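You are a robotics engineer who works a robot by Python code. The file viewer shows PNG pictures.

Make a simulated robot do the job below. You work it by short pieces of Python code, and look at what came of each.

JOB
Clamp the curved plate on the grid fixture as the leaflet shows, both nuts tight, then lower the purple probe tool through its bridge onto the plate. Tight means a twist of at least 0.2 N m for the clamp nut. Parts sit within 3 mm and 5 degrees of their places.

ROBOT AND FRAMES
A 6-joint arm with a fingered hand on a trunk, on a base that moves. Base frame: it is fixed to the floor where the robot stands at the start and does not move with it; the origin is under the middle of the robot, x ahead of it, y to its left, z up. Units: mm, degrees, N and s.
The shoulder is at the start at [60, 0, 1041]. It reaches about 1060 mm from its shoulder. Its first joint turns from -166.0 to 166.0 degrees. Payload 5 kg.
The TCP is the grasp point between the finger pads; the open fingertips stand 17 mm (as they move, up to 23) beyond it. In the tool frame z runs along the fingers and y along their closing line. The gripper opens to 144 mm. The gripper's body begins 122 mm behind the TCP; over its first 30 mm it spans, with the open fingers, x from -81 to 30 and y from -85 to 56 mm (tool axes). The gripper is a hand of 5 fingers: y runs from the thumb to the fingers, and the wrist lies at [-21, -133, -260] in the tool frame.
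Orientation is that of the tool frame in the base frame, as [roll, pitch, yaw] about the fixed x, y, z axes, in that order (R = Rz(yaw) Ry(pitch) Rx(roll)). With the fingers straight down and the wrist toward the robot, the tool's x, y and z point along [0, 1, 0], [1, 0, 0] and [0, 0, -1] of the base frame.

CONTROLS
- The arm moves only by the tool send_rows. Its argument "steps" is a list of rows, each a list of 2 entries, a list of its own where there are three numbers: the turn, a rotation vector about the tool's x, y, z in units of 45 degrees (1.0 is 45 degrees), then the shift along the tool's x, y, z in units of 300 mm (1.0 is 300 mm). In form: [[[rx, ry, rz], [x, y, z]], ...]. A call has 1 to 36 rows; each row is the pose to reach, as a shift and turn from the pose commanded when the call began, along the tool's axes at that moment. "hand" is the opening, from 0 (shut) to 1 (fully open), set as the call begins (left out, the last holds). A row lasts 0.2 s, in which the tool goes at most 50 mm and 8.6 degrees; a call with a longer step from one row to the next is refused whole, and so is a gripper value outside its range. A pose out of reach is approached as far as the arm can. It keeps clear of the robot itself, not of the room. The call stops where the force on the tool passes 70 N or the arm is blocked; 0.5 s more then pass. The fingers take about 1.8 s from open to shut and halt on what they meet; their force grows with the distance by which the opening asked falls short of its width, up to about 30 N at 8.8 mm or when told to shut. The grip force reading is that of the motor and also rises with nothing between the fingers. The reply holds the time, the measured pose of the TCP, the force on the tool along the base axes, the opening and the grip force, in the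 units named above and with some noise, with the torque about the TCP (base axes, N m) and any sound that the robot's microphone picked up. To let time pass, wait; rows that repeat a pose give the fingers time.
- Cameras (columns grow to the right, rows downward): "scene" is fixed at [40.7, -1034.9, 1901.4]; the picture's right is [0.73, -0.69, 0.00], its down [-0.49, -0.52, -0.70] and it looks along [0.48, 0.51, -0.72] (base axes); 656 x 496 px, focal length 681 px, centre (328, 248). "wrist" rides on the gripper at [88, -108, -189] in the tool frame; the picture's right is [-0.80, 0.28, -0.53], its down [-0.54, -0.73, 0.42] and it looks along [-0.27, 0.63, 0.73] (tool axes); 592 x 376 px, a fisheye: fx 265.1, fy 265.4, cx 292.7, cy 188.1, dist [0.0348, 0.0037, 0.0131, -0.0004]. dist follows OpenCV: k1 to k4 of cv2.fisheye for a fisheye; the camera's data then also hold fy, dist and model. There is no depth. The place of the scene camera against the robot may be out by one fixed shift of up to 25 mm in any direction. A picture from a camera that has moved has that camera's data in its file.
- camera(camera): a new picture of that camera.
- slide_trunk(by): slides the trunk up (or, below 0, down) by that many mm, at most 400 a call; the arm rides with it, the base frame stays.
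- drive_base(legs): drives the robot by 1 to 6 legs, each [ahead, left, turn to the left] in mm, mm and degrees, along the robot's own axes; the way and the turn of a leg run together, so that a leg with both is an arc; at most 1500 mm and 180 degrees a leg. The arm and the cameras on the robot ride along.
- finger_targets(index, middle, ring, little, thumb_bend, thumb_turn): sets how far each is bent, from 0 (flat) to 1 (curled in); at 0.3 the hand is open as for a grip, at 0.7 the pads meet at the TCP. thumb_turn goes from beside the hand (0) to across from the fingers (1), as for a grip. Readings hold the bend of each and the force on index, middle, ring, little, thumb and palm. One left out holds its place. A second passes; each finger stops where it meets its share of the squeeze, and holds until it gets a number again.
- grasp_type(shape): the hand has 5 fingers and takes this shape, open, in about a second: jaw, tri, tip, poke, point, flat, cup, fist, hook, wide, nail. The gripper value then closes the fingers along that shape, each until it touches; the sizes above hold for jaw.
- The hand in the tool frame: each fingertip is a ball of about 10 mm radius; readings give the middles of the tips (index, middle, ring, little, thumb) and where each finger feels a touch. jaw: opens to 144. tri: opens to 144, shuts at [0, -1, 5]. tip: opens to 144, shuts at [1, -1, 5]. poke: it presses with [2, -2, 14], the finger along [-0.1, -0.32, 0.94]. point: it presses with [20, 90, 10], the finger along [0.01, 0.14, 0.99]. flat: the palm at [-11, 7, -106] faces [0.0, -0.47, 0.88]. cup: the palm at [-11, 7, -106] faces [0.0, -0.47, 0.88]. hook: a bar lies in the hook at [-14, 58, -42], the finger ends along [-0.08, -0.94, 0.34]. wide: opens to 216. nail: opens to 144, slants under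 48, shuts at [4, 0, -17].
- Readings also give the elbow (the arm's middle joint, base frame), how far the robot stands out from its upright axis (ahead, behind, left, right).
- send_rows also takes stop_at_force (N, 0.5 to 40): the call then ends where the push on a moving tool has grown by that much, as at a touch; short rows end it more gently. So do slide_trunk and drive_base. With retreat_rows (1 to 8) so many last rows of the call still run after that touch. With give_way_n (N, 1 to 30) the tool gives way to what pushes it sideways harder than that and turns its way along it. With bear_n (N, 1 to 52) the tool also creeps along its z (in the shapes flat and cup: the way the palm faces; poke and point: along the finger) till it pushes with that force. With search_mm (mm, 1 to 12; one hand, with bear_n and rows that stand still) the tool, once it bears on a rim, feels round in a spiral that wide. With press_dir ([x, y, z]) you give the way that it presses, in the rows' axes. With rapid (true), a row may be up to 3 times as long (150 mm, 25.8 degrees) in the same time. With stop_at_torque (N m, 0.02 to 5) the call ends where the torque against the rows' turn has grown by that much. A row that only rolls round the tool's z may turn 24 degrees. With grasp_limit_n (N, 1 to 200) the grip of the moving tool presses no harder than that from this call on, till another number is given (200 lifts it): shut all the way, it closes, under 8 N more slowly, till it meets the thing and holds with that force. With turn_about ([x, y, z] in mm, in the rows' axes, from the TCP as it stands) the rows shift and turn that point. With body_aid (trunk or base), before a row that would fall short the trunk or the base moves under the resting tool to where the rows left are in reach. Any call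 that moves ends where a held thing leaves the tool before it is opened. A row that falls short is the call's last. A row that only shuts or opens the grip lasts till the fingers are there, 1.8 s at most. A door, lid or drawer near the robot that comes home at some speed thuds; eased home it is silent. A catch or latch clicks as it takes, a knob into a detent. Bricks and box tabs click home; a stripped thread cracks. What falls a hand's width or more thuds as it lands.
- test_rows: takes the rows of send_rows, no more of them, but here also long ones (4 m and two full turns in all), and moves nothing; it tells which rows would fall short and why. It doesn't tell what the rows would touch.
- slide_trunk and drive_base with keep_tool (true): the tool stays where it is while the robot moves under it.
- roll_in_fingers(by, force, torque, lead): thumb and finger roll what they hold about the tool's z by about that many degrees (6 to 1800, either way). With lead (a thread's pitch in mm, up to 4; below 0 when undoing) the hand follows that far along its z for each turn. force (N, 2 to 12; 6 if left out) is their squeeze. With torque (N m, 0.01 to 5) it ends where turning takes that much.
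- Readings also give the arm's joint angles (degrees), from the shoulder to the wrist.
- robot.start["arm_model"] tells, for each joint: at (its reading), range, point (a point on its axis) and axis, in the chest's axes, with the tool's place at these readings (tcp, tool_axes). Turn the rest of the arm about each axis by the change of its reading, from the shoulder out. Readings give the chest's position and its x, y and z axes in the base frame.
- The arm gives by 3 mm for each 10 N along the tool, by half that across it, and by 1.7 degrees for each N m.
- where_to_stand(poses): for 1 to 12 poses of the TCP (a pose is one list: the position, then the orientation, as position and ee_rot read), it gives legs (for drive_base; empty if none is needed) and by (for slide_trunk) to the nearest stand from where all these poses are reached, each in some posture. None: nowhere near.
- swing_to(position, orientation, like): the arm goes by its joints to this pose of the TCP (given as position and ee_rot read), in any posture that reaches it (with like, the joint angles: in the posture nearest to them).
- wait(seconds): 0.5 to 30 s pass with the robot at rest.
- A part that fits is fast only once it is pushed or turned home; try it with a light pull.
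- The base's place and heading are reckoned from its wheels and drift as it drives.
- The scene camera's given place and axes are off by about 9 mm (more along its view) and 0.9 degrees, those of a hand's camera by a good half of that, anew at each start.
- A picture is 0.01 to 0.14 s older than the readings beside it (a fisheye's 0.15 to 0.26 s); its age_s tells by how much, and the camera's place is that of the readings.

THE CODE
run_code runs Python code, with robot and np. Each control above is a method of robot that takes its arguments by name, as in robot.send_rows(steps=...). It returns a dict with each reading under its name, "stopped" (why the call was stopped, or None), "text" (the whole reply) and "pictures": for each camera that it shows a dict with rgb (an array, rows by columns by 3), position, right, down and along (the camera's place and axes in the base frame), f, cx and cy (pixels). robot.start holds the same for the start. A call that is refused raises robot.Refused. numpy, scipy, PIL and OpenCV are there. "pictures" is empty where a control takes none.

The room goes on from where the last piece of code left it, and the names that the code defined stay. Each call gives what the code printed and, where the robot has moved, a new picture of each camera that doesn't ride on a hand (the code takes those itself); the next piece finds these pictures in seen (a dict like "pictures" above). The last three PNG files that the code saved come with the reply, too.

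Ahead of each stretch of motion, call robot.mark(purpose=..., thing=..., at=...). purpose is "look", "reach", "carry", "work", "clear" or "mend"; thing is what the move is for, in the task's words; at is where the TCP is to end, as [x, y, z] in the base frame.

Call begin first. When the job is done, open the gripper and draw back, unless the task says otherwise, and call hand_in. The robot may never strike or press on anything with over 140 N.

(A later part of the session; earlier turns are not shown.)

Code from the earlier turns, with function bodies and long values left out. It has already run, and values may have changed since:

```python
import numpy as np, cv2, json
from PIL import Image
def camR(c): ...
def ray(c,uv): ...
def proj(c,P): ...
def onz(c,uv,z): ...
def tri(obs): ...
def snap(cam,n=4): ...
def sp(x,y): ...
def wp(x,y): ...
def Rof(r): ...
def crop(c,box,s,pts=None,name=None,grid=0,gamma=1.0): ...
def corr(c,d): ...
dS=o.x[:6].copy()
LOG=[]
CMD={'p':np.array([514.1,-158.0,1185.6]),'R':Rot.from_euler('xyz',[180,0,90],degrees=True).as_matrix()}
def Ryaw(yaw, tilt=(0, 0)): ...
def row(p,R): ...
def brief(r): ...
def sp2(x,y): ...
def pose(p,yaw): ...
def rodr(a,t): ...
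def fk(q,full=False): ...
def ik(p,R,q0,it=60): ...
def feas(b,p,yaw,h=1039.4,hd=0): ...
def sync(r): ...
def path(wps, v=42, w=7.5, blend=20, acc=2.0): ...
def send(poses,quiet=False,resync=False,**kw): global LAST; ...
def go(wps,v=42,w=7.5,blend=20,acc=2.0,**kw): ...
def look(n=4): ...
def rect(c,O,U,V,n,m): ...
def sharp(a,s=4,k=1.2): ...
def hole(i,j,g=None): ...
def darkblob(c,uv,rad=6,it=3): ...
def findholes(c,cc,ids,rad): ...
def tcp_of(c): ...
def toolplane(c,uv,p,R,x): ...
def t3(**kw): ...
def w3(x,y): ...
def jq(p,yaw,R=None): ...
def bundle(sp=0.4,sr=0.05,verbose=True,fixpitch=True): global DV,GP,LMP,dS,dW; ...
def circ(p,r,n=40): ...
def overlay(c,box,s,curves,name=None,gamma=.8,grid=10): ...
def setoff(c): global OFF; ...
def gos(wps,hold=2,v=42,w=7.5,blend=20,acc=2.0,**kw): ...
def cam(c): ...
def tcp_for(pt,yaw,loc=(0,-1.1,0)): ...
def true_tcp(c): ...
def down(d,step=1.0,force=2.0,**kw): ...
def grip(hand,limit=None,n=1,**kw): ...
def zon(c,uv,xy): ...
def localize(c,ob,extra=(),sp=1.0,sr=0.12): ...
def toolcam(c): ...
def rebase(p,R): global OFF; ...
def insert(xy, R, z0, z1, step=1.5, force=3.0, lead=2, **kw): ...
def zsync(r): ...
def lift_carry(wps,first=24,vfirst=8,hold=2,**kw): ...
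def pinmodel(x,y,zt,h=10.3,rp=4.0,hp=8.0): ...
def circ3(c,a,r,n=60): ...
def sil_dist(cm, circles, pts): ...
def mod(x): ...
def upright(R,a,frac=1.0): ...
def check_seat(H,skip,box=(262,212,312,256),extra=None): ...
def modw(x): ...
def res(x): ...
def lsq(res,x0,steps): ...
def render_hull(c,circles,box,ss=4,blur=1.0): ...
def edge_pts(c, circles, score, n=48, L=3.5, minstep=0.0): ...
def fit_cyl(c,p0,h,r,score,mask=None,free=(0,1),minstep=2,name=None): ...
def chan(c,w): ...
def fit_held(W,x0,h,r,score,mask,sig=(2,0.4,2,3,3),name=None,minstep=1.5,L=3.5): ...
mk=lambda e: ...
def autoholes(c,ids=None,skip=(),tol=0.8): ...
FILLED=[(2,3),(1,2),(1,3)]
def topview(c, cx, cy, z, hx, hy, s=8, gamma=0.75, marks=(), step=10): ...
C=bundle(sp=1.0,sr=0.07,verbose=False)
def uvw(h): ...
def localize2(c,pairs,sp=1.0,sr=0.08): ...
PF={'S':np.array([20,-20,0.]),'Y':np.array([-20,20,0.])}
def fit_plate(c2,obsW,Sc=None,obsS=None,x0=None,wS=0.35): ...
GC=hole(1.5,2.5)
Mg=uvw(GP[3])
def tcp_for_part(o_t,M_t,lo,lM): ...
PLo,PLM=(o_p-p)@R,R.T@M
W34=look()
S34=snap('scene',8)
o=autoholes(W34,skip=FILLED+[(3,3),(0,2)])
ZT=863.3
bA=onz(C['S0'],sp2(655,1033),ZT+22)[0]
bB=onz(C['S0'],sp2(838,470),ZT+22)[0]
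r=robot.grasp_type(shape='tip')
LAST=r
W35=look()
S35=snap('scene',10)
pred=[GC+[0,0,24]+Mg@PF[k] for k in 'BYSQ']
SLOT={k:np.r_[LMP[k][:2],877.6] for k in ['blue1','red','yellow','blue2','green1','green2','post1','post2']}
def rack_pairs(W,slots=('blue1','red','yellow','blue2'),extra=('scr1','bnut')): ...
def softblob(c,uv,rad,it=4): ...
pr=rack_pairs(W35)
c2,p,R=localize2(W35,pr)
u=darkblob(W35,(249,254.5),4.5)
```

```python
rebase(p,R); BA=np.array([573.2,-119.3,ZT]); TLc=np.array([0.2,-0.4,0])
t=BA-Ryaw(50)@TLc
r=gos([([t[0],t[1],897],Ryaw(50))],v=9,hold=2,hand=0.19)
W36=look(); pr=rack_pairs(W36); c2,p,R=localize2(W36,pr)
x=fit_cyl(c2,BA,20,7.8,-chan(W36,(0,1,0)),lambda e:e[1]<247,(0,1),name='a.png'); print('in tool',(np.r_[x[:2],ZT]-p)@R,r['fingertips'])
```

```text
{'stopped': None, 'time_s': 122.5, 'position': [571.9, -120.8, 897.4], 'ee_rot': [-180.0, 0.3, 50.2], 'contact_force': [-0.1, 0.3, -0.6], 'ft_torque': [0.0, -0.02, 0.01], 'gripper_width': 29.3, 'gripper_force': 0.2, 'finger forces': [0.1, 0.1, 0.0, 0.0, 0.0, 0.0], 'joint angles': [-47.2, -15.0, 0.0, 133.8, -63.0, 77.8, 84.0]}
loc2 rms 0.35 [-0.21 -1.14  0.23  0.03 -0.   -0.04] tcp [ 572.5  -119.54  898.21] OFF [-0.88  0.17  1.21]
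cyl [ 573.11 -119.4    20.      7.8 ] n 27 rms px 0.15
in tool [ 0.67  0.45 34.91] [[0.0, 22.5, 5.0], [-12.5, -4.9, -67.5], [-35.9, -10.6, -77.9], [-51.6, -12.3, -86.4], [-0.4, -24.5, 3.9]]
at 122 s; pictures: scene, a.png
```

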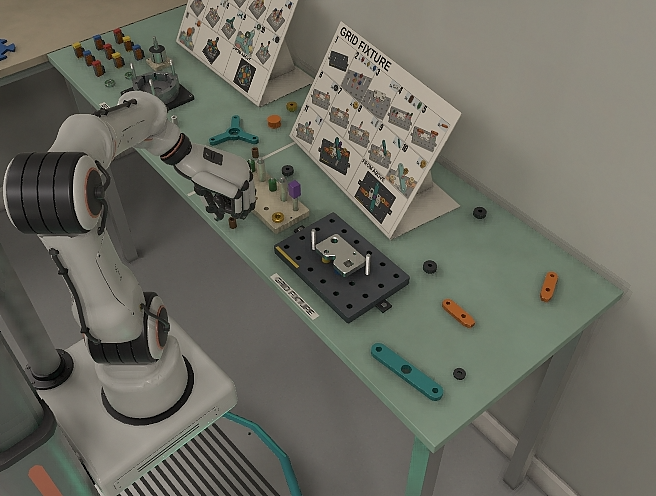

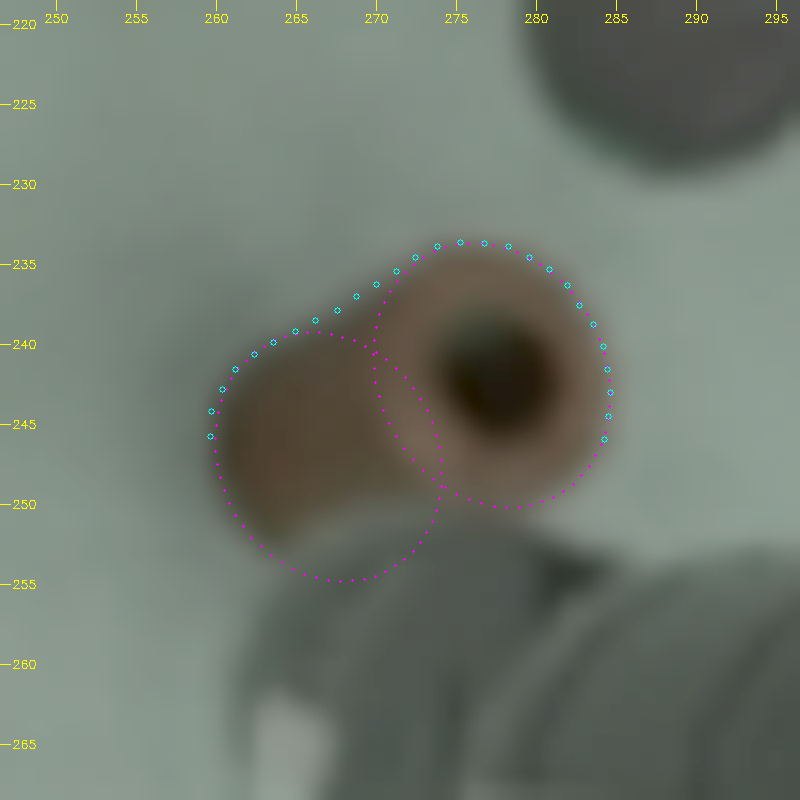

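```python
rebase(p,R)
t=np.r_[x[:2],ZT]-R@TLc
r=gos([([t[0],t[1],882.5],R)],v=6,acc=1,hold=0)
r=grip(0,12); print(r.get('touch'))
W37=look()
SA=hole(1,1); SB=hole(2,4)
assert r['gripper_width']>8
robot.mark(purpose='carry',thing='brown sleeve',at=[float(SA[0]),float(SA[1]),902])
p=CMD['p'].copy(); t=SA-Ryaw(86)@TLc
r=gos([([p[0],p[1],930],Ryaw(50)),([610,-220,972],Ryaw(70)),([t[0],t[1],970],Ryaw(86)),([t[0],t[1],960.5],Ryaw(86))],blend=20,v=36,hold=2); print(r.get('touch'))
W38=look(); S38=snap('scene',10)
COV=[(1,2),(1,3),(2,2),(2,3)]
o=autoholes(W38,skip=COV); c2,p,R=localize(W38,o)
mk2=lambda e:e[1]<243 and not (279<e[0]<292 and e[1]<234)
xa,aa,A=fit_held(W37,[0.2,-0.4,-0.8,0,0],20,7.8,chan(W37,(1,-1,0)),mk2,minstep=.5)
xb,ab,B=fit_held(W38,xa,20,7.8,chan(W38,(1,-1,0)),mk2,sig=(1,0.4,1,3,3),minstep=.5)
Image.fromarray(np.hstack([A,B])).save('a.png')
print('bottom - stud',p+R@(xb[:3]+20*ab)-SA)
md=[p+circ3(xb[:3],ab,7.8,24)@R.T,p+circ3(xb[:3]+20*ab,ab,7.8,24)@R.T,circ(SA+[0,0,55],3,12),circ(SA,4,12)]
overlay(corr(S38,dS),(285,195,345,255),16,md,'b.png',.6,5);
```

```text
{'stopped': None, 'time_s': 123.6, 'position': [572.7, -119.4, 881.1], 'ee_rot': [-180.0, 0.3, 50.2], 'contact_force': [-0.3, 0.4, 0.3], 'ft_torque': [-0.03, 0.0, 0.0], 'gripper_width': 29.4, 'gripper_force': 0.0, 'finger forces': [0.1, 0.1, 0.0, 0.0, 0.1, 0.1], 'joint angles': [-47.2, -13.5, 0.0, 135.1, -63.0, 75.2, 86.9]}
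{'stopped': None, 'time_s': 124.9, 'position': [572.6, -119.5, 881.2], 'ee_rot': [-179.9, 0.2, 50.1], 'contact_force': [0.0, -0.7, -1.2], 'ft_torque': [0.02, 0.02, -0.02], 'gripper_width': 13.2, 'gripper_force': 11.2, 'finger forces': [7.1, 0.0, 0.1, 0.0, 7.2, 0.0], 'joint angles': [-47.2, -13.6, 0.0, 135.1, -63.0, 75.2, 86.9]}
tips [1.0, 15.4, 5.0] [0.2, -16.4, 3.6]
[[-0.5, 7.8, 4.9], None, None, None, [-0.9, -6.5, 4.6]]
{'stopped': None, 'time_s': 126.8, 'position': [613.3, -230.3, 971.5], 'ee_rot': [-179.7, -0.2, 71.5], 'contact_force': [-0.4, -0.3, 0.5], 'ft_torque': [-0.01, 0.02, 0.03], 'gripper_width': 11.8, 'gripper_force': 11.8, 'finger forces': [10.2, 0.0, 0.0, 0.0, 10.3, 0.0], 'joint angles': [-18.2, -31.6, 0.0, 135.4, -43.3, 56.8, 35.2]}
[[0.3, 8.1, 5.1], None, None, None, [0.3, -6.4, 4.2]]
loc n 4 rms 0.04 corr [-1.15  0.03 -0.31 -0.   -0.1  -0.03] tcp [ 613.25 -228.57  970.46] OFF [-30.25  73.99   9.96] rot [ 0.21  0.28 14.27]
held [-0.98 -0.48 -1.43  4.99  0.46] n 21 rms 0.23
held [-1.01 -0.28 -2.64  6.29  2.51] n 22 rms 0.26
bottom - stud [-32.31  74.5   72.85]
at 127 s; pictures: scene, a.png, b.png
```

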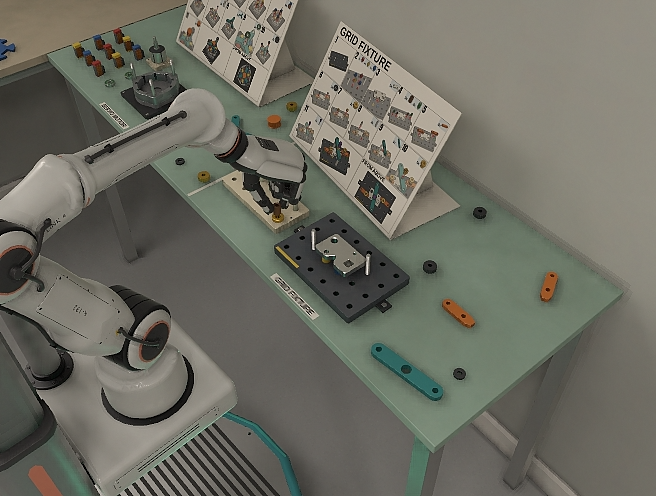

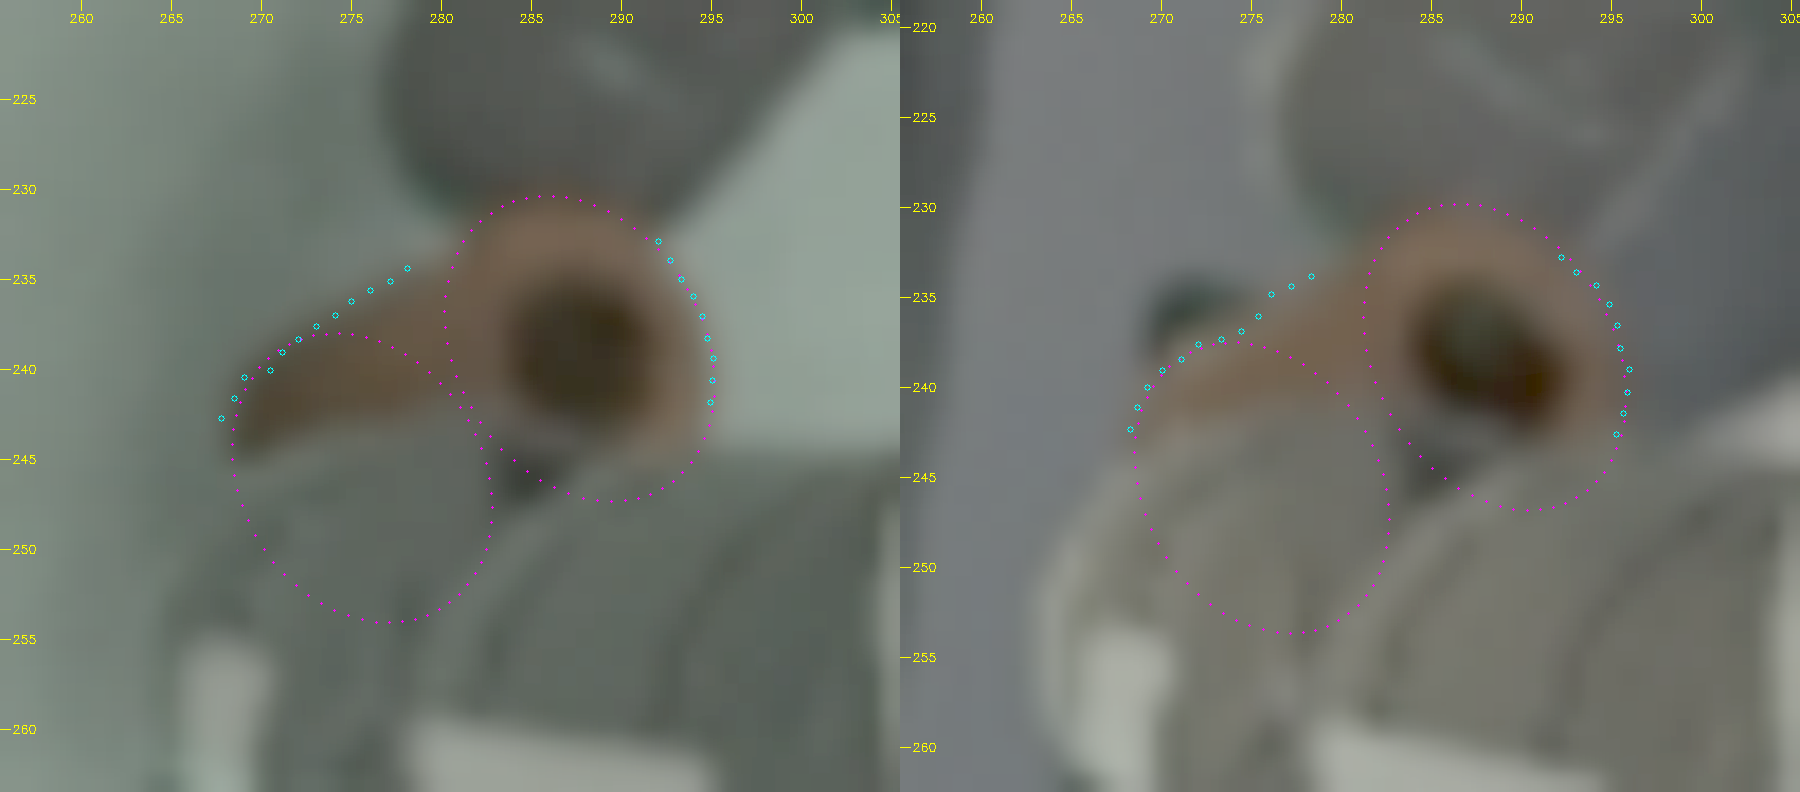

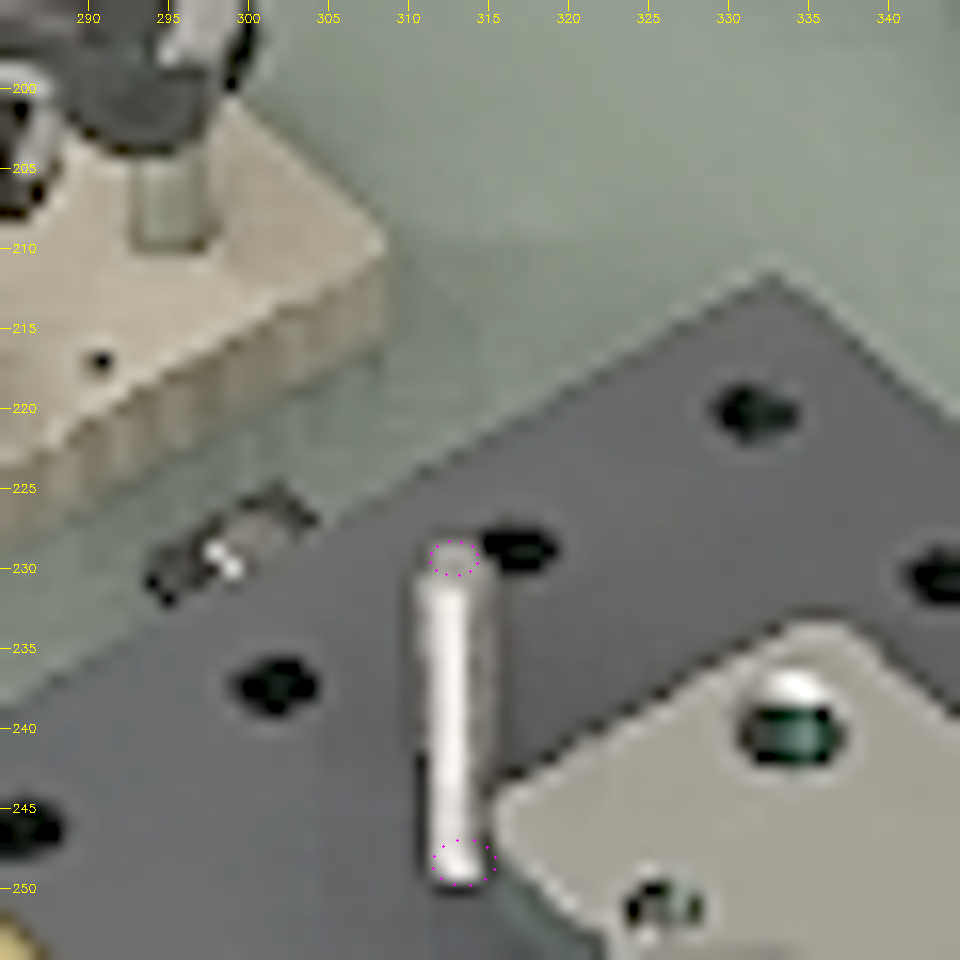

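```python
print(LAST['text'])
rebase(p,R)
for y in (86,70,55,46):
    t=SA-Ryaw(y)@TLc
    print(y,jq([t[0],t[1],962],y),robot.test_rows(steps=[row([t[0],t[1],962],Ryaw(y))])['text'].split('\n')[0][:300])
```

```text
time_s: 126.8
position: [613.3, -230.3, 971.5]
ee_rot: [-179.7, -0.2, 71.5]
contact_force: [-0.4, -0.3, 0.5]
ft_torque: [-0.01, 0.02, 0.03]
gripper_width: 11.8
gripper_force: 11.8
shape: tip
bend: [0.66, 1.0, 1.0, 1.0, 0.67, 1.0]
finger forces: [10.2, 0.0, 0.0, 0.0, 10.3, 0.0]
fingertips: [[0.8, 14.5, 5.6], [-12.7, -3.0, -82.7], [-35.9, -6.3, -92.9], [-52.9, -7.9, -100.0], [0.2, -16.4, 3.6]]
touch: [[0.3, 8.1, 5.1], -, -, -, [0.3, -6.4, 4.2]]
joint angles: [-18.2, -31.6, 0.0, 135.4, -43.3, 56.8, 35.2]
elbow: [92.5, -339.2, 1294.3]
out of reach, approached as far as the arm can: row 7 (row 7: the arm would meet the robot's body; short by 25.0 mm and 4.0 degrees)
joints allow a turn about the tool's z of: [200.0, 0.0]
trunk travel left (down, up): [-380.0, 210.0]
robot x, y, heading: [179.4, -289.3, 0.1]
stands out: [497.0, 319.0, 319.0, 319.0]
chest position: [176.2, -290.1, 970.3]
chest axes: [[1.0, 0.0013, 0.0], [-0.0013, 1.0, -0.0005], [0.0, 0.0005, 1.0]]
86 (array([  5.32, -27.92, 134.56,  -9.61,  42.27, -13.07]), np.float64(0.0)) would fall short: row 1 (row 1: the arm would meet the robot's body; short by 79.0 mm and 14.0 degrees; another posture of the arm reaches the last pose; with body_aid the robot looks for a place from which the rows are in reach)
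70 (array([ -2.53, -27.74, 134.44, -33.11,  46.98,  22.25]), np.float64(0.0)) every row is in reach
55 (array([ -9.07, -25.08, 132.59, -48.88,  57.55,  45.73]), np.float64(0.0)) every row is in reach
46 (array([-12.16, -22.56, 130.74, -55.04,  64.98,  55.76]), np.float64(0.0)) every row is in reach
at 127 s; pictures: scene
```

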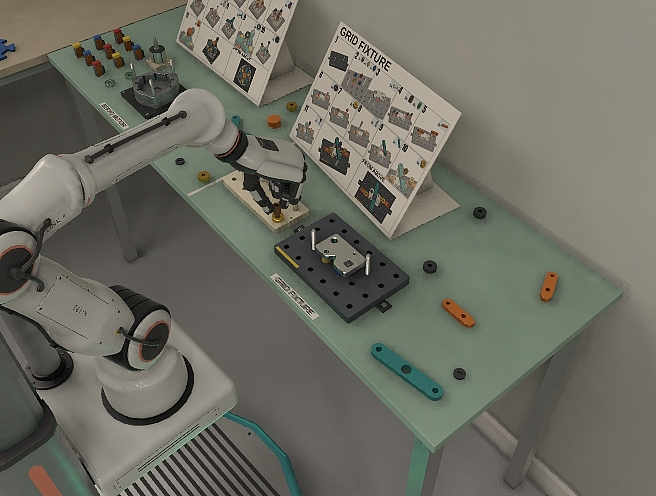

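```python
tests=[('SA',SA,962,86),('SA',SA,900,86),('SA',SA,945,86),('SA',SA,975,60),('g10',hole(1,0),925,-49),('g10',hole(1,0),960,86),('p03',hole(0,3),930,86),('p03',hole(0,3),990,50),('p03',hole(0,3),930,-49),('ctr',GC,1020,86),('ctr',GC,1020,0),('ctr',GC,950,14),('rack',[705,-60,0],990,-4),('rack',[705,-17,0],980,-33),('strapB',[930,-680,0],857,20),('goldB',[945,118,0],880,90)]
for dz in (0,40,70):
    print('trunk +',dz)
    for n,P,z,y in tests:
        pp=[P[0],P[1],z-dz]; tx=robot.test_rows(steps=[row(pp,Ryaw(y))])['text'].split('\n')[0]
        print('  ',n,z,y,np.round(jq(pp,y)[0]),'ok' if tx.startswith('every') else tx[25:110])
```

```text
trunk + 0
   SA 962 86 [  5. -28. 135. -10.  42. -13.] row 1: the arm would meet the robot's body; short by 79.0 mm and 14.0 degrees; anothe
   SA 900 86 [  5. -25. 141.  -6.  31. -10.] row 1: the arm would meet the robot's body; short by 103.0 mm and 14.0 degrees; anoth
   SA 945 86 [  5. -27. 137.  -9.  39. -12.] row 1: the arm would meet the robot's body; short by 82.0 mm and 14.0 degrees; anothe
   SA 975 60 [ -7. -27. 132. -44.  56.  37.] ok
   g10 925 -49 [-15.  13.  99. -60. 126. 111.] ok
   g10 960 86 [ -3. -28. 135. -18.  42.   1.] ok
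   p03 930 86 [ 24. -31. 141.  10.  42. -44.] row 1: the arm would meet the robot's body; short by 157.0 mm and 15.0 degrees; anoth
   p03 990 50 [  5. -34. 134. -42.  60.  31.] row 1: the arm would meet the robot's body; short by 152.0 mm and 21.0 degrees; the l
   p03 930 -49 [ -2.   3. 111. -62. 118. 105.] ok
   ctr 1020 86 [ 17. -24. 124.  -3.  52. -32.] row 1: the arm would meet the robot's body; short by 150.0 mm and 14.0 degrees; anoth
   ctr 1020 0 [ -8.  -7. 109. -69. 103.  72.] ok
   ctr 950 14 [ -8. -10. 122. -63.  82.  75.] ok
   rack 990 -4 [-39.  23.  77. -76. 133.  82.] ok
   rack 980 -33 [ -39.   70.    2. -164.  164.  -89.] row 1: joint 5 at its end (1 is at the shoulder); short by 6.0 mm and 2.0 degrees; th
   strapB 857 20 [ 24.  45.  61. -50.  61.  46.] ok
   goldB 880 90 [-34.  46.  56. -42.  57.  31.] ok
trunk + 40
   SA 962 86 [  5. -26. 139.  -7.  35. -11.] row 1: the arm would meet the robot's body; short by 91.0 mm and 14.0 degrees; anothe
   SA 900 86 [  5. -21. 145.  -3.  22.  -9.] row 1: the arm would meet the robot's body; short by 130.0 mm and 14.0 degrees; anoth
   SA 945 86 [  5. -25. 141.  -6.  32. -11.] row 1: the arm would meet the robot's body; short by 100.0 mm and 14.0 degrees; anoth
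   SA 975 60 [ -7. -25. 136. -46.  49.  43.] ok
   g10 925 -49 [-15.  15. 102. -55. 118. 117.] ok
   g10 960 86 [ -3. -26. 139. -17.  35.   4.] ok
   p03 930 86 [ 24. -29. 146.  15.  35. -47.] row 1: the arm would meet the robot's body; short by 171.0 mm and 15.0 degrees; anoth
   p03 990 50 [  5. -33. 139. -43.  53.  36.] row 1: the arm would meet the robot's body; short by 152.0 mm and 21.0 degrees; the l
   p03 930 -49 [ -2.   5. 114. -58. 110. 111.] ok
   ctr 1020 86 [ 17. -24. 129.   0.  45. -32.] row 1: the arm would meet the robot's body; short by 141.0 mm and 15.0 degrees; anoth
   ctr 1020 0 [ -8.  -6. 114. -67.  97.  78.] ok
   ctr 950 14 [ -8.  -8. 126. -63.  76.  82.] ok
   rack 990 -4 [-39.  24.  82. -71. 125.  90.] ok
   rack 980 -33 [-37.  37.  63. -78. 154.  93.] ok
   strapB 857 20 [ 24.  47.  63. -51.  56.  51.] ok
   goldB 880 90 [-34.  48.  59. -42.  52.  35.] ok
trunk + 70
   SA 962 86 [  5. -24. 142.  -6.  29. -10.] row 1: the arm would meet the robot's body; short by 108.0 mm and 14.0 degrees; anoth
   SA 900 86 [  5. -17. 147.  -1.  16.  -8.] ok
   SA 945 86 [  5. -22. 143.  -4.  25.  -9.] row 1: the arm would meet the robot's body; short by 120.0 mm and 14.0 degrees; anoth
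   SA 975 60 [ -7. -23. 139. -47.  45.  49.] ok
   g10 925 -49 [-15.  17. 104. -52. 113. 121.] ok
   g10 960 86 [ -3. -23. 142. -17.  29.   7.] ok
   p03 930 86 [ 24. -26. 147.  22.  29. -51.] row 1: the arm would meet the robot's body; short by 187.0 mm and 15.0 degrees; no cl
   p03 990 50 [  5. -31. 143. -44.  48.  41.] row 1: the arm would meet the robot's body; short by 158.0 mm and 21.0 degrees; the l
   p03 930 -49 [ -2.   8. 116. -55. 105. 115.] ok
   ctr 1020 86 [ 17. -22. 132.   3.  40. -32.] row 1: the arm would meet the robot's body; short by 142.0 mm and 15.0 degrees; anoth
   ctr 1020 0 [ -8.  -5. 117. -65.  93.  82.] ok
   ctr 950 14 [ -8.  -5. 128. -63.  72.  87.] ok
   rack 990 -4 [-39.  25.  84. -67. 120.  95.] ok
   rack 980 -33 [-37.  38.  66. -71. 145. 101.] ok
   strapB 857 20 [ 24.  49.  65. -52.  53.  54.] ok
   goldB 880 90 [-34.  49.  61. -43.  49.  39.] ok
at 127 s; pictures: scene
```

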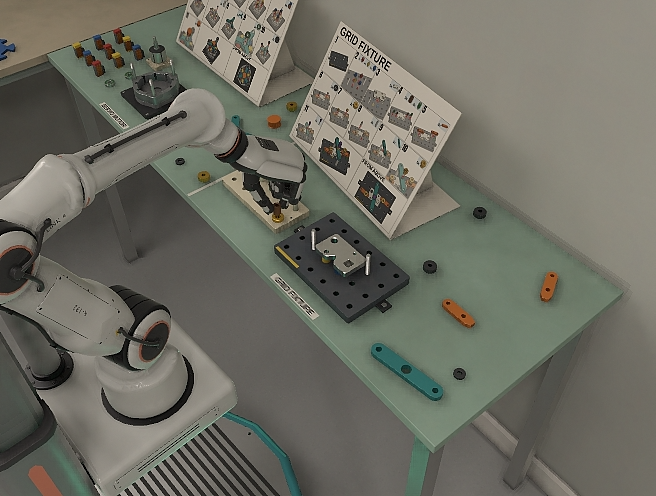

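```python
sB=onz(C['S0'],[sp(1488,662),sp(1470,718)],ZT+9); sA=onz(C['S0'],[sp(1072,772),sp(1133,823)],ZT+9); gB=onz(C['S0'],sp2(1133,118),ZT+12)[0]; gA=onz(C['S0'],sp2(430,682),ZT+12)[0]
wA=onz(C['S0'],sp(1118,1052),ZT+5)[0]; wB=onz(C['S0'],sp2(241,566),ZT+5)[0]; br=onz(C['S0'],[sp(795,956),sp(1020,1121)],ZT+12)
print(sA,sB,gA,gB,wA,wB,br)
tests=[('SA',SA,965,86),('SA',SA,900,86),('SB',SB,965,86),('p03',hole(0,3),930,70),('ctr',GC,1020,86),('strapB',sB.mean(0),856,22),('strapB',sB.mean(0),930,22),('goldB',gB,880,95),('goldB',gB,960,95),('strapA',sA.mean(0),856,86)]
for dx,dy in ((-50,0),(-70,0),(-60,-30)):
    print('base',dx,dy)
    for n,P,z,y in tests:
        pp=[P[0]-dx,P[1]-dy,z]; tx=robot.test_rows(steps=[row(pp,Ryaw(y))])['text'].split('\n')[0]
        print('  ',n,z,y,np.round(jq(pp,y)[0]),'ok' if tx.startswith('every') else tx[25:110])
```

```text
[[ 739.66 -577.58  872.3 ]
 [ 737.03 -617.11  872.3 ]] [[ 942.71 -672.79  872.3 ]
 [ 906.   -687.72  872.3 ]] [617.27  46.4  875.3 ] [944.08 118.09 875.3 ] [ 636.42 -692.18  868.3 ] [611.51 135.   868.3 ] [[ 565.57 -562.68  875.3 ]
 [ 574.75 -688.13  875.3 ]]
base -50 0
   SA 965 86 [  4. -19. 128. -10.  40. -11.] ok
   SA 900 86 [  4. -15. 134.  -6.  28.  -8.] ok
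   SB 965 86 [ 23.  -9. 119.   8.  42. -42.] ok
   p03 930 70 [ 13. -24. 136. -17.  36.   3.] row 1: the arm would meet the robot's body; short by 157.0 mm and 1.0 degrees; anothe
   ctr 1020 86 [ 14. -16. 118.  -4.  50. -28.] ok
   strapB 856 22 [ 22.  55.  45. -49.  67.  39.] ok
   strapB 930 22 [ 22.  55.  33. -50.  78.  29.] ok
   goldB 880 95 [-31.  57.  38. -36.  62.  16.] ok
   goldB 960 95 [-31.  61.  18. -39.  79.   5.] ok
   strapA 856 86 [ 38.  19. 102.  28.  38. -71.] ok
base -70 0
   SA 965 86 [  4. -16. 125. -10.  39. -10.] ok
   SA 900 86 [  4. -12. 131.  -7.  28.  -7.] ok
   SB 965 86 [ 22.  -6. 116.   7.  42. -40.] ok
   p03 930 70 [ 12. -21. 134. -18.  35.   5.] row 1: the arm would meet the robot's body; short by 159.0 mm and 1.0 degrees; anothe
   ctr 1020 86 [ 14. -13. 115.  -4.  49. -27.] ok
   strapB 856 22 [ 22.  61.  33. -50.  73.  35.] ok
   strapB 930 22 [ 22.  64.  18. -52.  86.  23.] ok
   goldB 880 95 [-30.  66.  21. -37.  70.  10.] ok
   goldB 960 95 [-30.  68.   7. -39.  84.   1.] row 1: the arm is stretched; short by 19.0 mm and 1.0 degrees; the last pose is in re
   strapA 856 86 [ 36.  22.  98.  26.  38. -68.] ok
base -60 -30
   SA 965 86 [ -1. -18. 126. -15.  40.  -2.] ok
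   SA 900 86 [ -1. -14. 133. -14.  28.   3.] ok
   SB 965 86 [ 18.  -9. 119.   4.  41. -34.] ok
   p03 930 70 [  7. -23. 136. -25.  37.  14.] row 1: the arm would meet the robot's body; short by 126.0 mm and 1.0 degrees; anothe
   ctr 1020 86 [  9. -16. 117.  -8.  49. -20.] ok
   strapB 856 22 [ 20.  54.  46. -51.  68.  41.] ok
   strapB 930 22 [ 20.  55.  34. -52.  79.  31.] ok
   goldB 880 95 [-32.  70.  14. -39.  75.  10.] row 1: the arm is stretched; short by 4.0 mm and 0.0 degrees; the last pose is in rea
   goldB 960 95 [-32.  70.   4. -41.  86.   3.] row 1: the arm is stretched; short by 27.0 mm and 1.0 degrees; the last pose is in re
   strapA 856 86 [ 34.  18. 104.  27.  36. -66.] ok
at 127 s; pictures: scene
```

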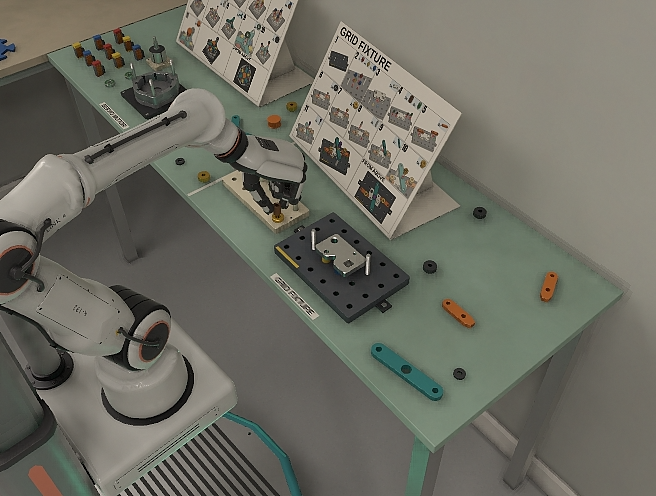

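```python
def send(poses,quiet=False,resync=False,**kw):
    global LAST
    r=robot.send_rows(steps=[row(p,R) for p,R in poses],**kw); LAST=r; LOG.append({k:v for k,v in r.items() if k!='pictures'})
    short='out of reach' in r['text']
    if r['stopped'] or resync or short: sync(r)
    else: CMD['p'],CMD['R']=np.array(poses[-1][0],float),poses[-1][1]
    if not quiet: brief(r)
    for l in r['text'].split('\n'):
        if 'out of reach' in l or 'sound' in l or 'heard' in l: print('!!',l)
    if short: raise RuntimeError('row fell short')
    return r
robot.mark(purpose='mend',thing='stand (elbow too near the column)',at=[563,-229,970])
r=robot.drive_base(legs=[[-50,0,0]]); LAST=r; print(r['text'])
CMD['p']=CMD['p']+[-50,0,0]; CH=np.array(r['chest position'])
robot.mark(purpose='carry',thing='brown sleeve',at=[float(SA[0]),float(SA[1]),902])
t=SA-Ryaw(86)@TLc
r=gos([([t[0],t[1],970],Ryaw(86)),([t[0],t[1],961],Ryaw(86))],blend=10,v=30,hold=2); print(r.get('touch'))
W39=look(); S39=snap('scene',10)
o=autoholes(W39,skip=COV); print(o.keys()); c2,p,R=localize(W39,o,sp=3,sr=.3)
crop(W39,(130,120,380,376),4,list(o.values()),'a.png',10,.6);
```

```text
time_s: 127.9
position: [563.3, -231.1, 971.1]
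ee_rot: [179.8, -0.3, 71.6]
contact_force: [0.0, -0.4, -0.6]
ft_torque: [0.02, 0.03, 0.02]
gripper_width: 11.8
gripper_force: 11.3
shape: tip
bend: [0.66, 1.0, 1.0, 1.0, 0.67, 1.0]
finger forces: [10.2, 0.0, 0.0, 0.0, 10.4, 0.0]
fingertips: [[0.8, 14.5, 5.6], [-12.7, -3.0, -82.7], [-35.9, -6.3, -92.9], [-52.9, -7.9, -100.0], [0.2, -16.4, 3.6]]
touch: [[-1.0, 7.8, 5.5], -, -, -, [0.4, -7.2, 3.4]]
joint angles: [-18.4, -31.8, 0.0, 135.7, -43.9, 56.6, 36.0]
elbow: [42.6, -340.0, 1293.0]
trunk travel left (down, up): [-380.0, 210.0]
robot x, y, heading: [124.0, -285.9, -0.2]
stands out: [496.0, 319.0, 319.0, 319.0]
chest position: [126.7, -288.5, 969.7]
chest axes: [[1.0, 0.0006, 0.0001], [-0.0006, 1.0, -0.0005], [-0.0001, 0.0005, 1.0]]
{'stopped': None, 'time_s': 129.6, 'position': [645.4, -305.7, 965.8], 'ee_rot': [179.6, 0.4, 85.8], 'contact_force': [-0.3, -0.1, -0.5], 'ft_torque': [0.0, 0.02, -0.01], 'gripper_width': 11.7, 'gripper_force': 12.1, 'finger forces': [10.1, 0.0, 0.0, 0.0, 10.2, 0.0], 'joint angles': [4.7, -19.2, 0.0, 127.7, -10.0, 39.5, -10.9]}
[[0.5, 8.1, 5.7], None, None, None, [-0.3, -7.2, 3.7]]
dict_keys([(0, 0), (0, 1), (0, 2), (0, 3), (0, 4), (0, 5), (1, 0), (1, 5), (2, 0), (2, 1), (3, 0), (3, 1)])
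loc n 12 rms 0.09 corr [ 0.1  -0.32 -0.07 -0.04 -0.16 -0.16] tcp [ 645.3  -304.6   963.79] OFF [ 1.8  -2.05  2.79] rot [-0.26 -0.31 -0.03]
at 130 s; pictures: scene, a.png
```

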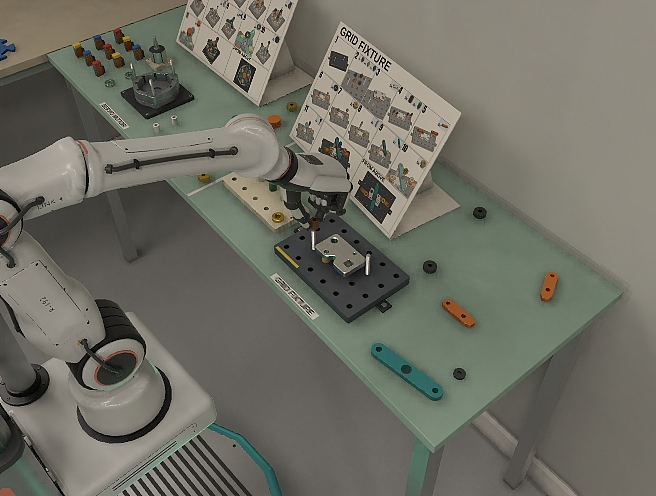

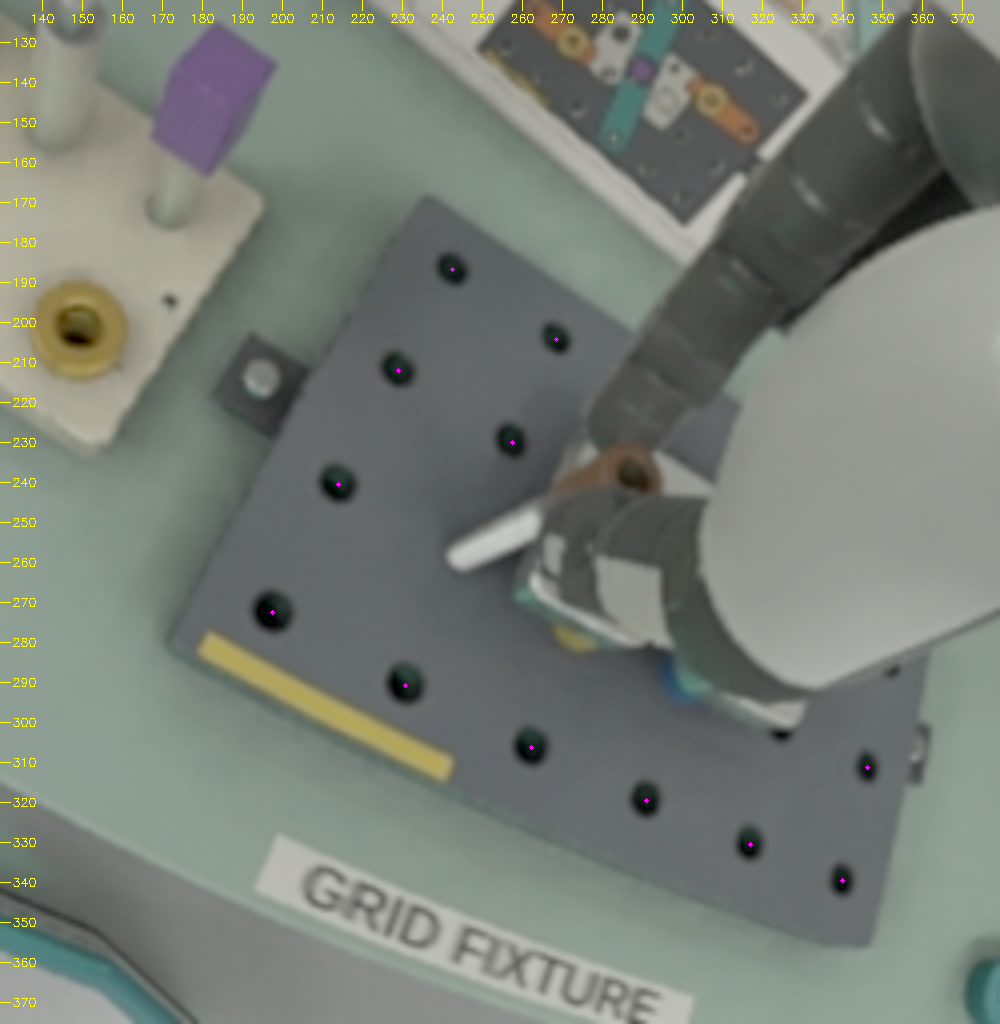

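```python
Sc=corr(S39,dS)
xb,ab,B=fit_held(W39,[-0.3,0,-1.5,0,0],20,7.8,chan(W39,(1,-1,0)),mk2,sig=(1,0.5,1,5,5),minstep=.5)
print('bottom - stud',p+R@(xb[:3]+20*ab)-SA,'axis',R@ab)
md=[p+circ3(xb[:3],ab,7.8,24)@R.T,p+circ3(xb[:3]+20*ab,ab,7.8,24)@R.T,circ(SA+[0,0,55],3,12)]
A=overlay(Sc,(294,200,338,244),18,md,None,.6,5)
B2=overlay(toolcam(W39),(240,220,300,264),18,[(circ(SA+[0,0,z],4,16)-p)@R for z in (0,20,40,55)],None,.6,5)
Image.fromarray(np.hstack([B,A])).save('a.png'); Image.fromarray(B2).save('b.png')
```

```text
held [-1.01 -0.22 -1.43  5.56  2.3 ] n 22 rms 0.34
bottom - stud [ 0.09 -2.44 64.93] axis [-0.09  0.04 -1.  ]
at 130 s; pictures: a.png, b.png
```

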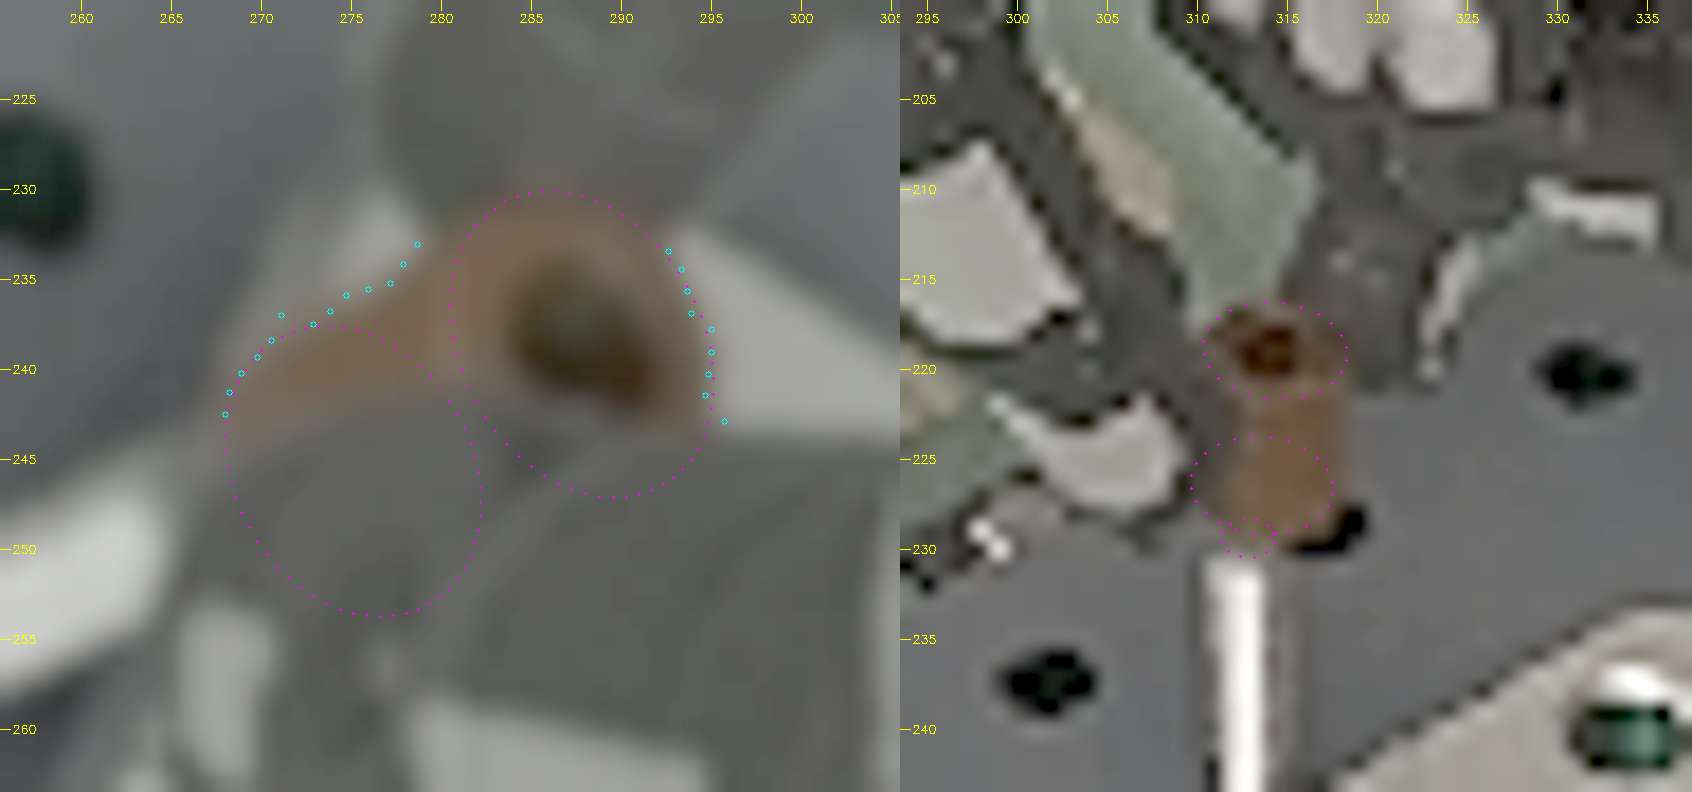

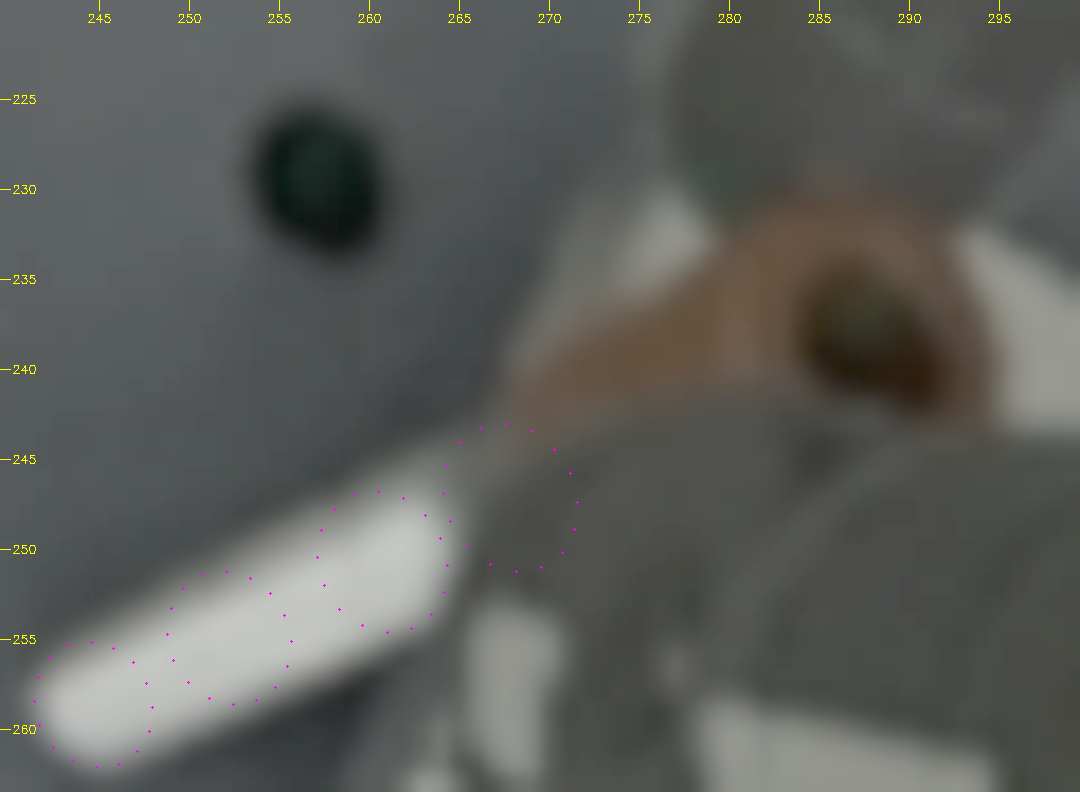

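```python
rebase(p,R)
xy=p[:2]+[-0.7,2.5]
ps=[(np.r_[p[:2]+(xy-p[:2])*.6,p[2]-2],R),(np.r_[xy,p[2]-4.5],R)]+[(np.r_[xy,p[2]-4.5-1.3*i],R) for i in range(1,11)]+[(np.r_[xy,p[2]-17.5-4*i],R) for i in range(1,12)]
print(ps[-1][0])
r=send(ps,stop_at_force=3.5); print(r.get('touch'))
W40=look(); S40=snap('scene',10)
o=autoholes(W40,skip=COV); c2,p,R=localize(W40,o); print('stud in tool',(np.r_[SA[:2],p[2]]-p)@R)
A=crop(S40,(290,205,340,260),16,None,None,5,.6); B=crop(W40,(250,212,305,267),16,None,None,5,.6)
Image.fromarray(np.hstack([B,A])).save('a.png')
```

```text
[ 644.6  -302.1   902.29]
{'stopped': None, 'time_s': 134.6, 'position': [643.1, -302.3, 901.8], 'ee_rot': [179.6, 0.2, 85.8], 'contact_force': [-0.3, -0.1, -0.3], 'ft_torque': [0.03, 0.01, -0.01], 'gripper_width': 12.2, 'gripper_force': 12.1, 'finger forces': [10.8, 0.0, 0.1, 0.1, 10.9, 0.1], 'joint angles': [4.2, -15.8, 0.0, 134.2, -7.6, 28.0, -6.8]}
[[-0.2, 7.6, 4.2], None, None, None, [1.1, -8.4, 3.9]]
loc n 12 rms 0.08 corr [-0.17 -1.46 -2.14 -0.    0.01 -0.09] tcp [ 644.75 -301.74  902.49] OFF [0.15 0.36 0.19] rot [-0.22 -0.03  0.13]
stud in tool [-0.7  -1.59 -0.01]
at 135 s; pictures: scene, a.png
```

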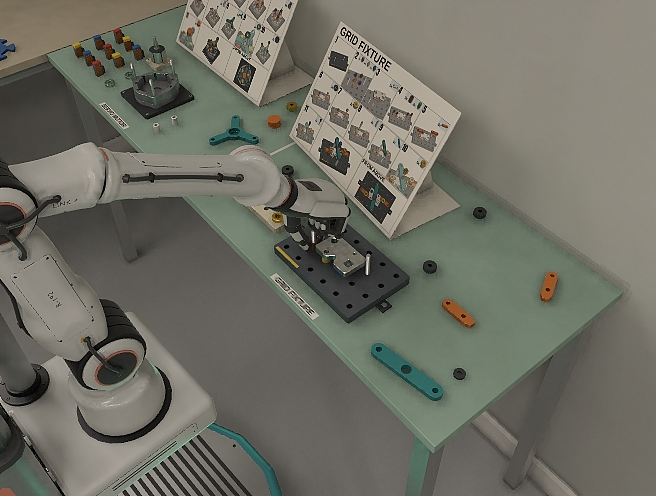

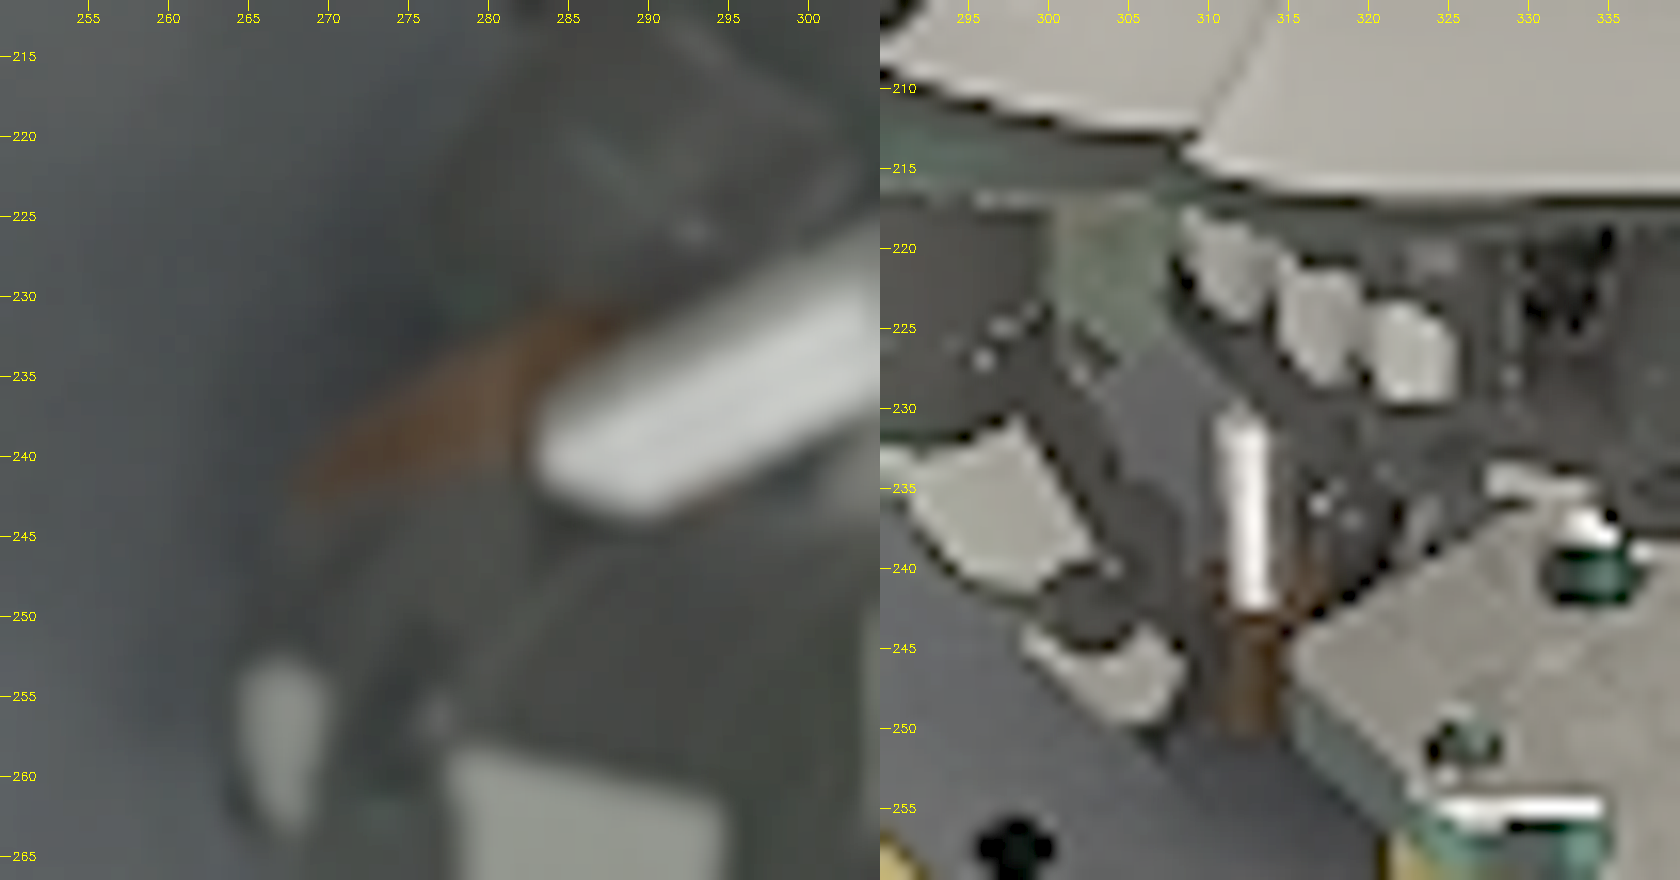

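```python
rebase(p,R)
r=send([(p+[-0.3,0,-1.5],R),(p+[-0.5,0,-2.5],R),(p+[-0.5,0,-2.5],R)])
robot.mark(purpose='clear',thing='brown sleeve',at=[644,-302,980])
r=grip(0.19)
BB=onz(C['S0'],sp2(838,470),ZT+19.5)[0]; BB[2]=ZT; print(BB)
robot.mark(purpose='reach',thing='second brown sleeve',at=[float(BB[0]),float(BB[1]),883])
p=CMD['p'].copy()
r=gos([([p[0],p[1],984],R),([BB[0]-10,BB[1]-15,984],Ryaw(95)),([BB[0],BB[1],903],Ryaw(95))],blend=28,hold=2)
W41=look(); pr=rack_pairs(W41); print(len(pr))
crop(W41,(100,60,450,376),4,[b for a,b in pr]+list(proj(cam(W41),[BB,BB+[0,0,20]])),'b.png',10,0.7);
```

```text
{'stopped': None, 'time_s': 135.3, 'position': [644.0, -301.3, 900.3], 'ee_rot': [179.4, 0.3, 85.7], 'contact_force': [0.2, 0.8, 3.7], 'ft_torque': [-0.03, -0.05, 0.0], 'gripper_width': 12.3, 'gripper_force': 11.7, 'finger forces': [11.7, 0.1, 0.0, 0.0, 11.8, 0.0], 'joint angles': [4.1, -15.9, 0.0, 134.5, -7.7, 27.6, -6.4]}
{'stopped': None, 'time_s': 137.7, 'position': [644.2, -301.9, 900.8], 'ee_rot': [179.6, 0.3, 85.8], 'contact_force': [-0.2, -0.1, 0.9], 'ft_torque': [0.03, -0.03, 0.01], 'gripper_width': 28.5, 'gripper_force': 0.1, 'finger forces': [0.1, 0.0, 0.0, 0.0, 0.1, 0.0], 'joint angles': [4.0, -15.8, 0.0, 134.3, -7.9, 27.9, -6.2]}
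tips [0.8, 24.0, 5.9] [0.6, -25.3, 3.5]
[757.28  34.11 863.3 ]
{'stopped': None, 'time_s': 141.7, 'position': [759.2, 34.8, 902.5], 'ee_rot': [179.9, -0.4, 94.7], 'contact_force': [-0.3, -0.5, -0.3], 'ft_torque': [0.02, 0.0, -0.01], 'gripper_width': 28.5, 'gripper_force': 0.0, 'finger forces': [0.1, 0.1, 0.0, 0.0, 0.0, 0.1], 'joint angles': [-33.3, 16.1, 0.0, 98.6, -40.0, 40.9, 38.0]}
1
at 142 s; pictures: scene, b.png
```

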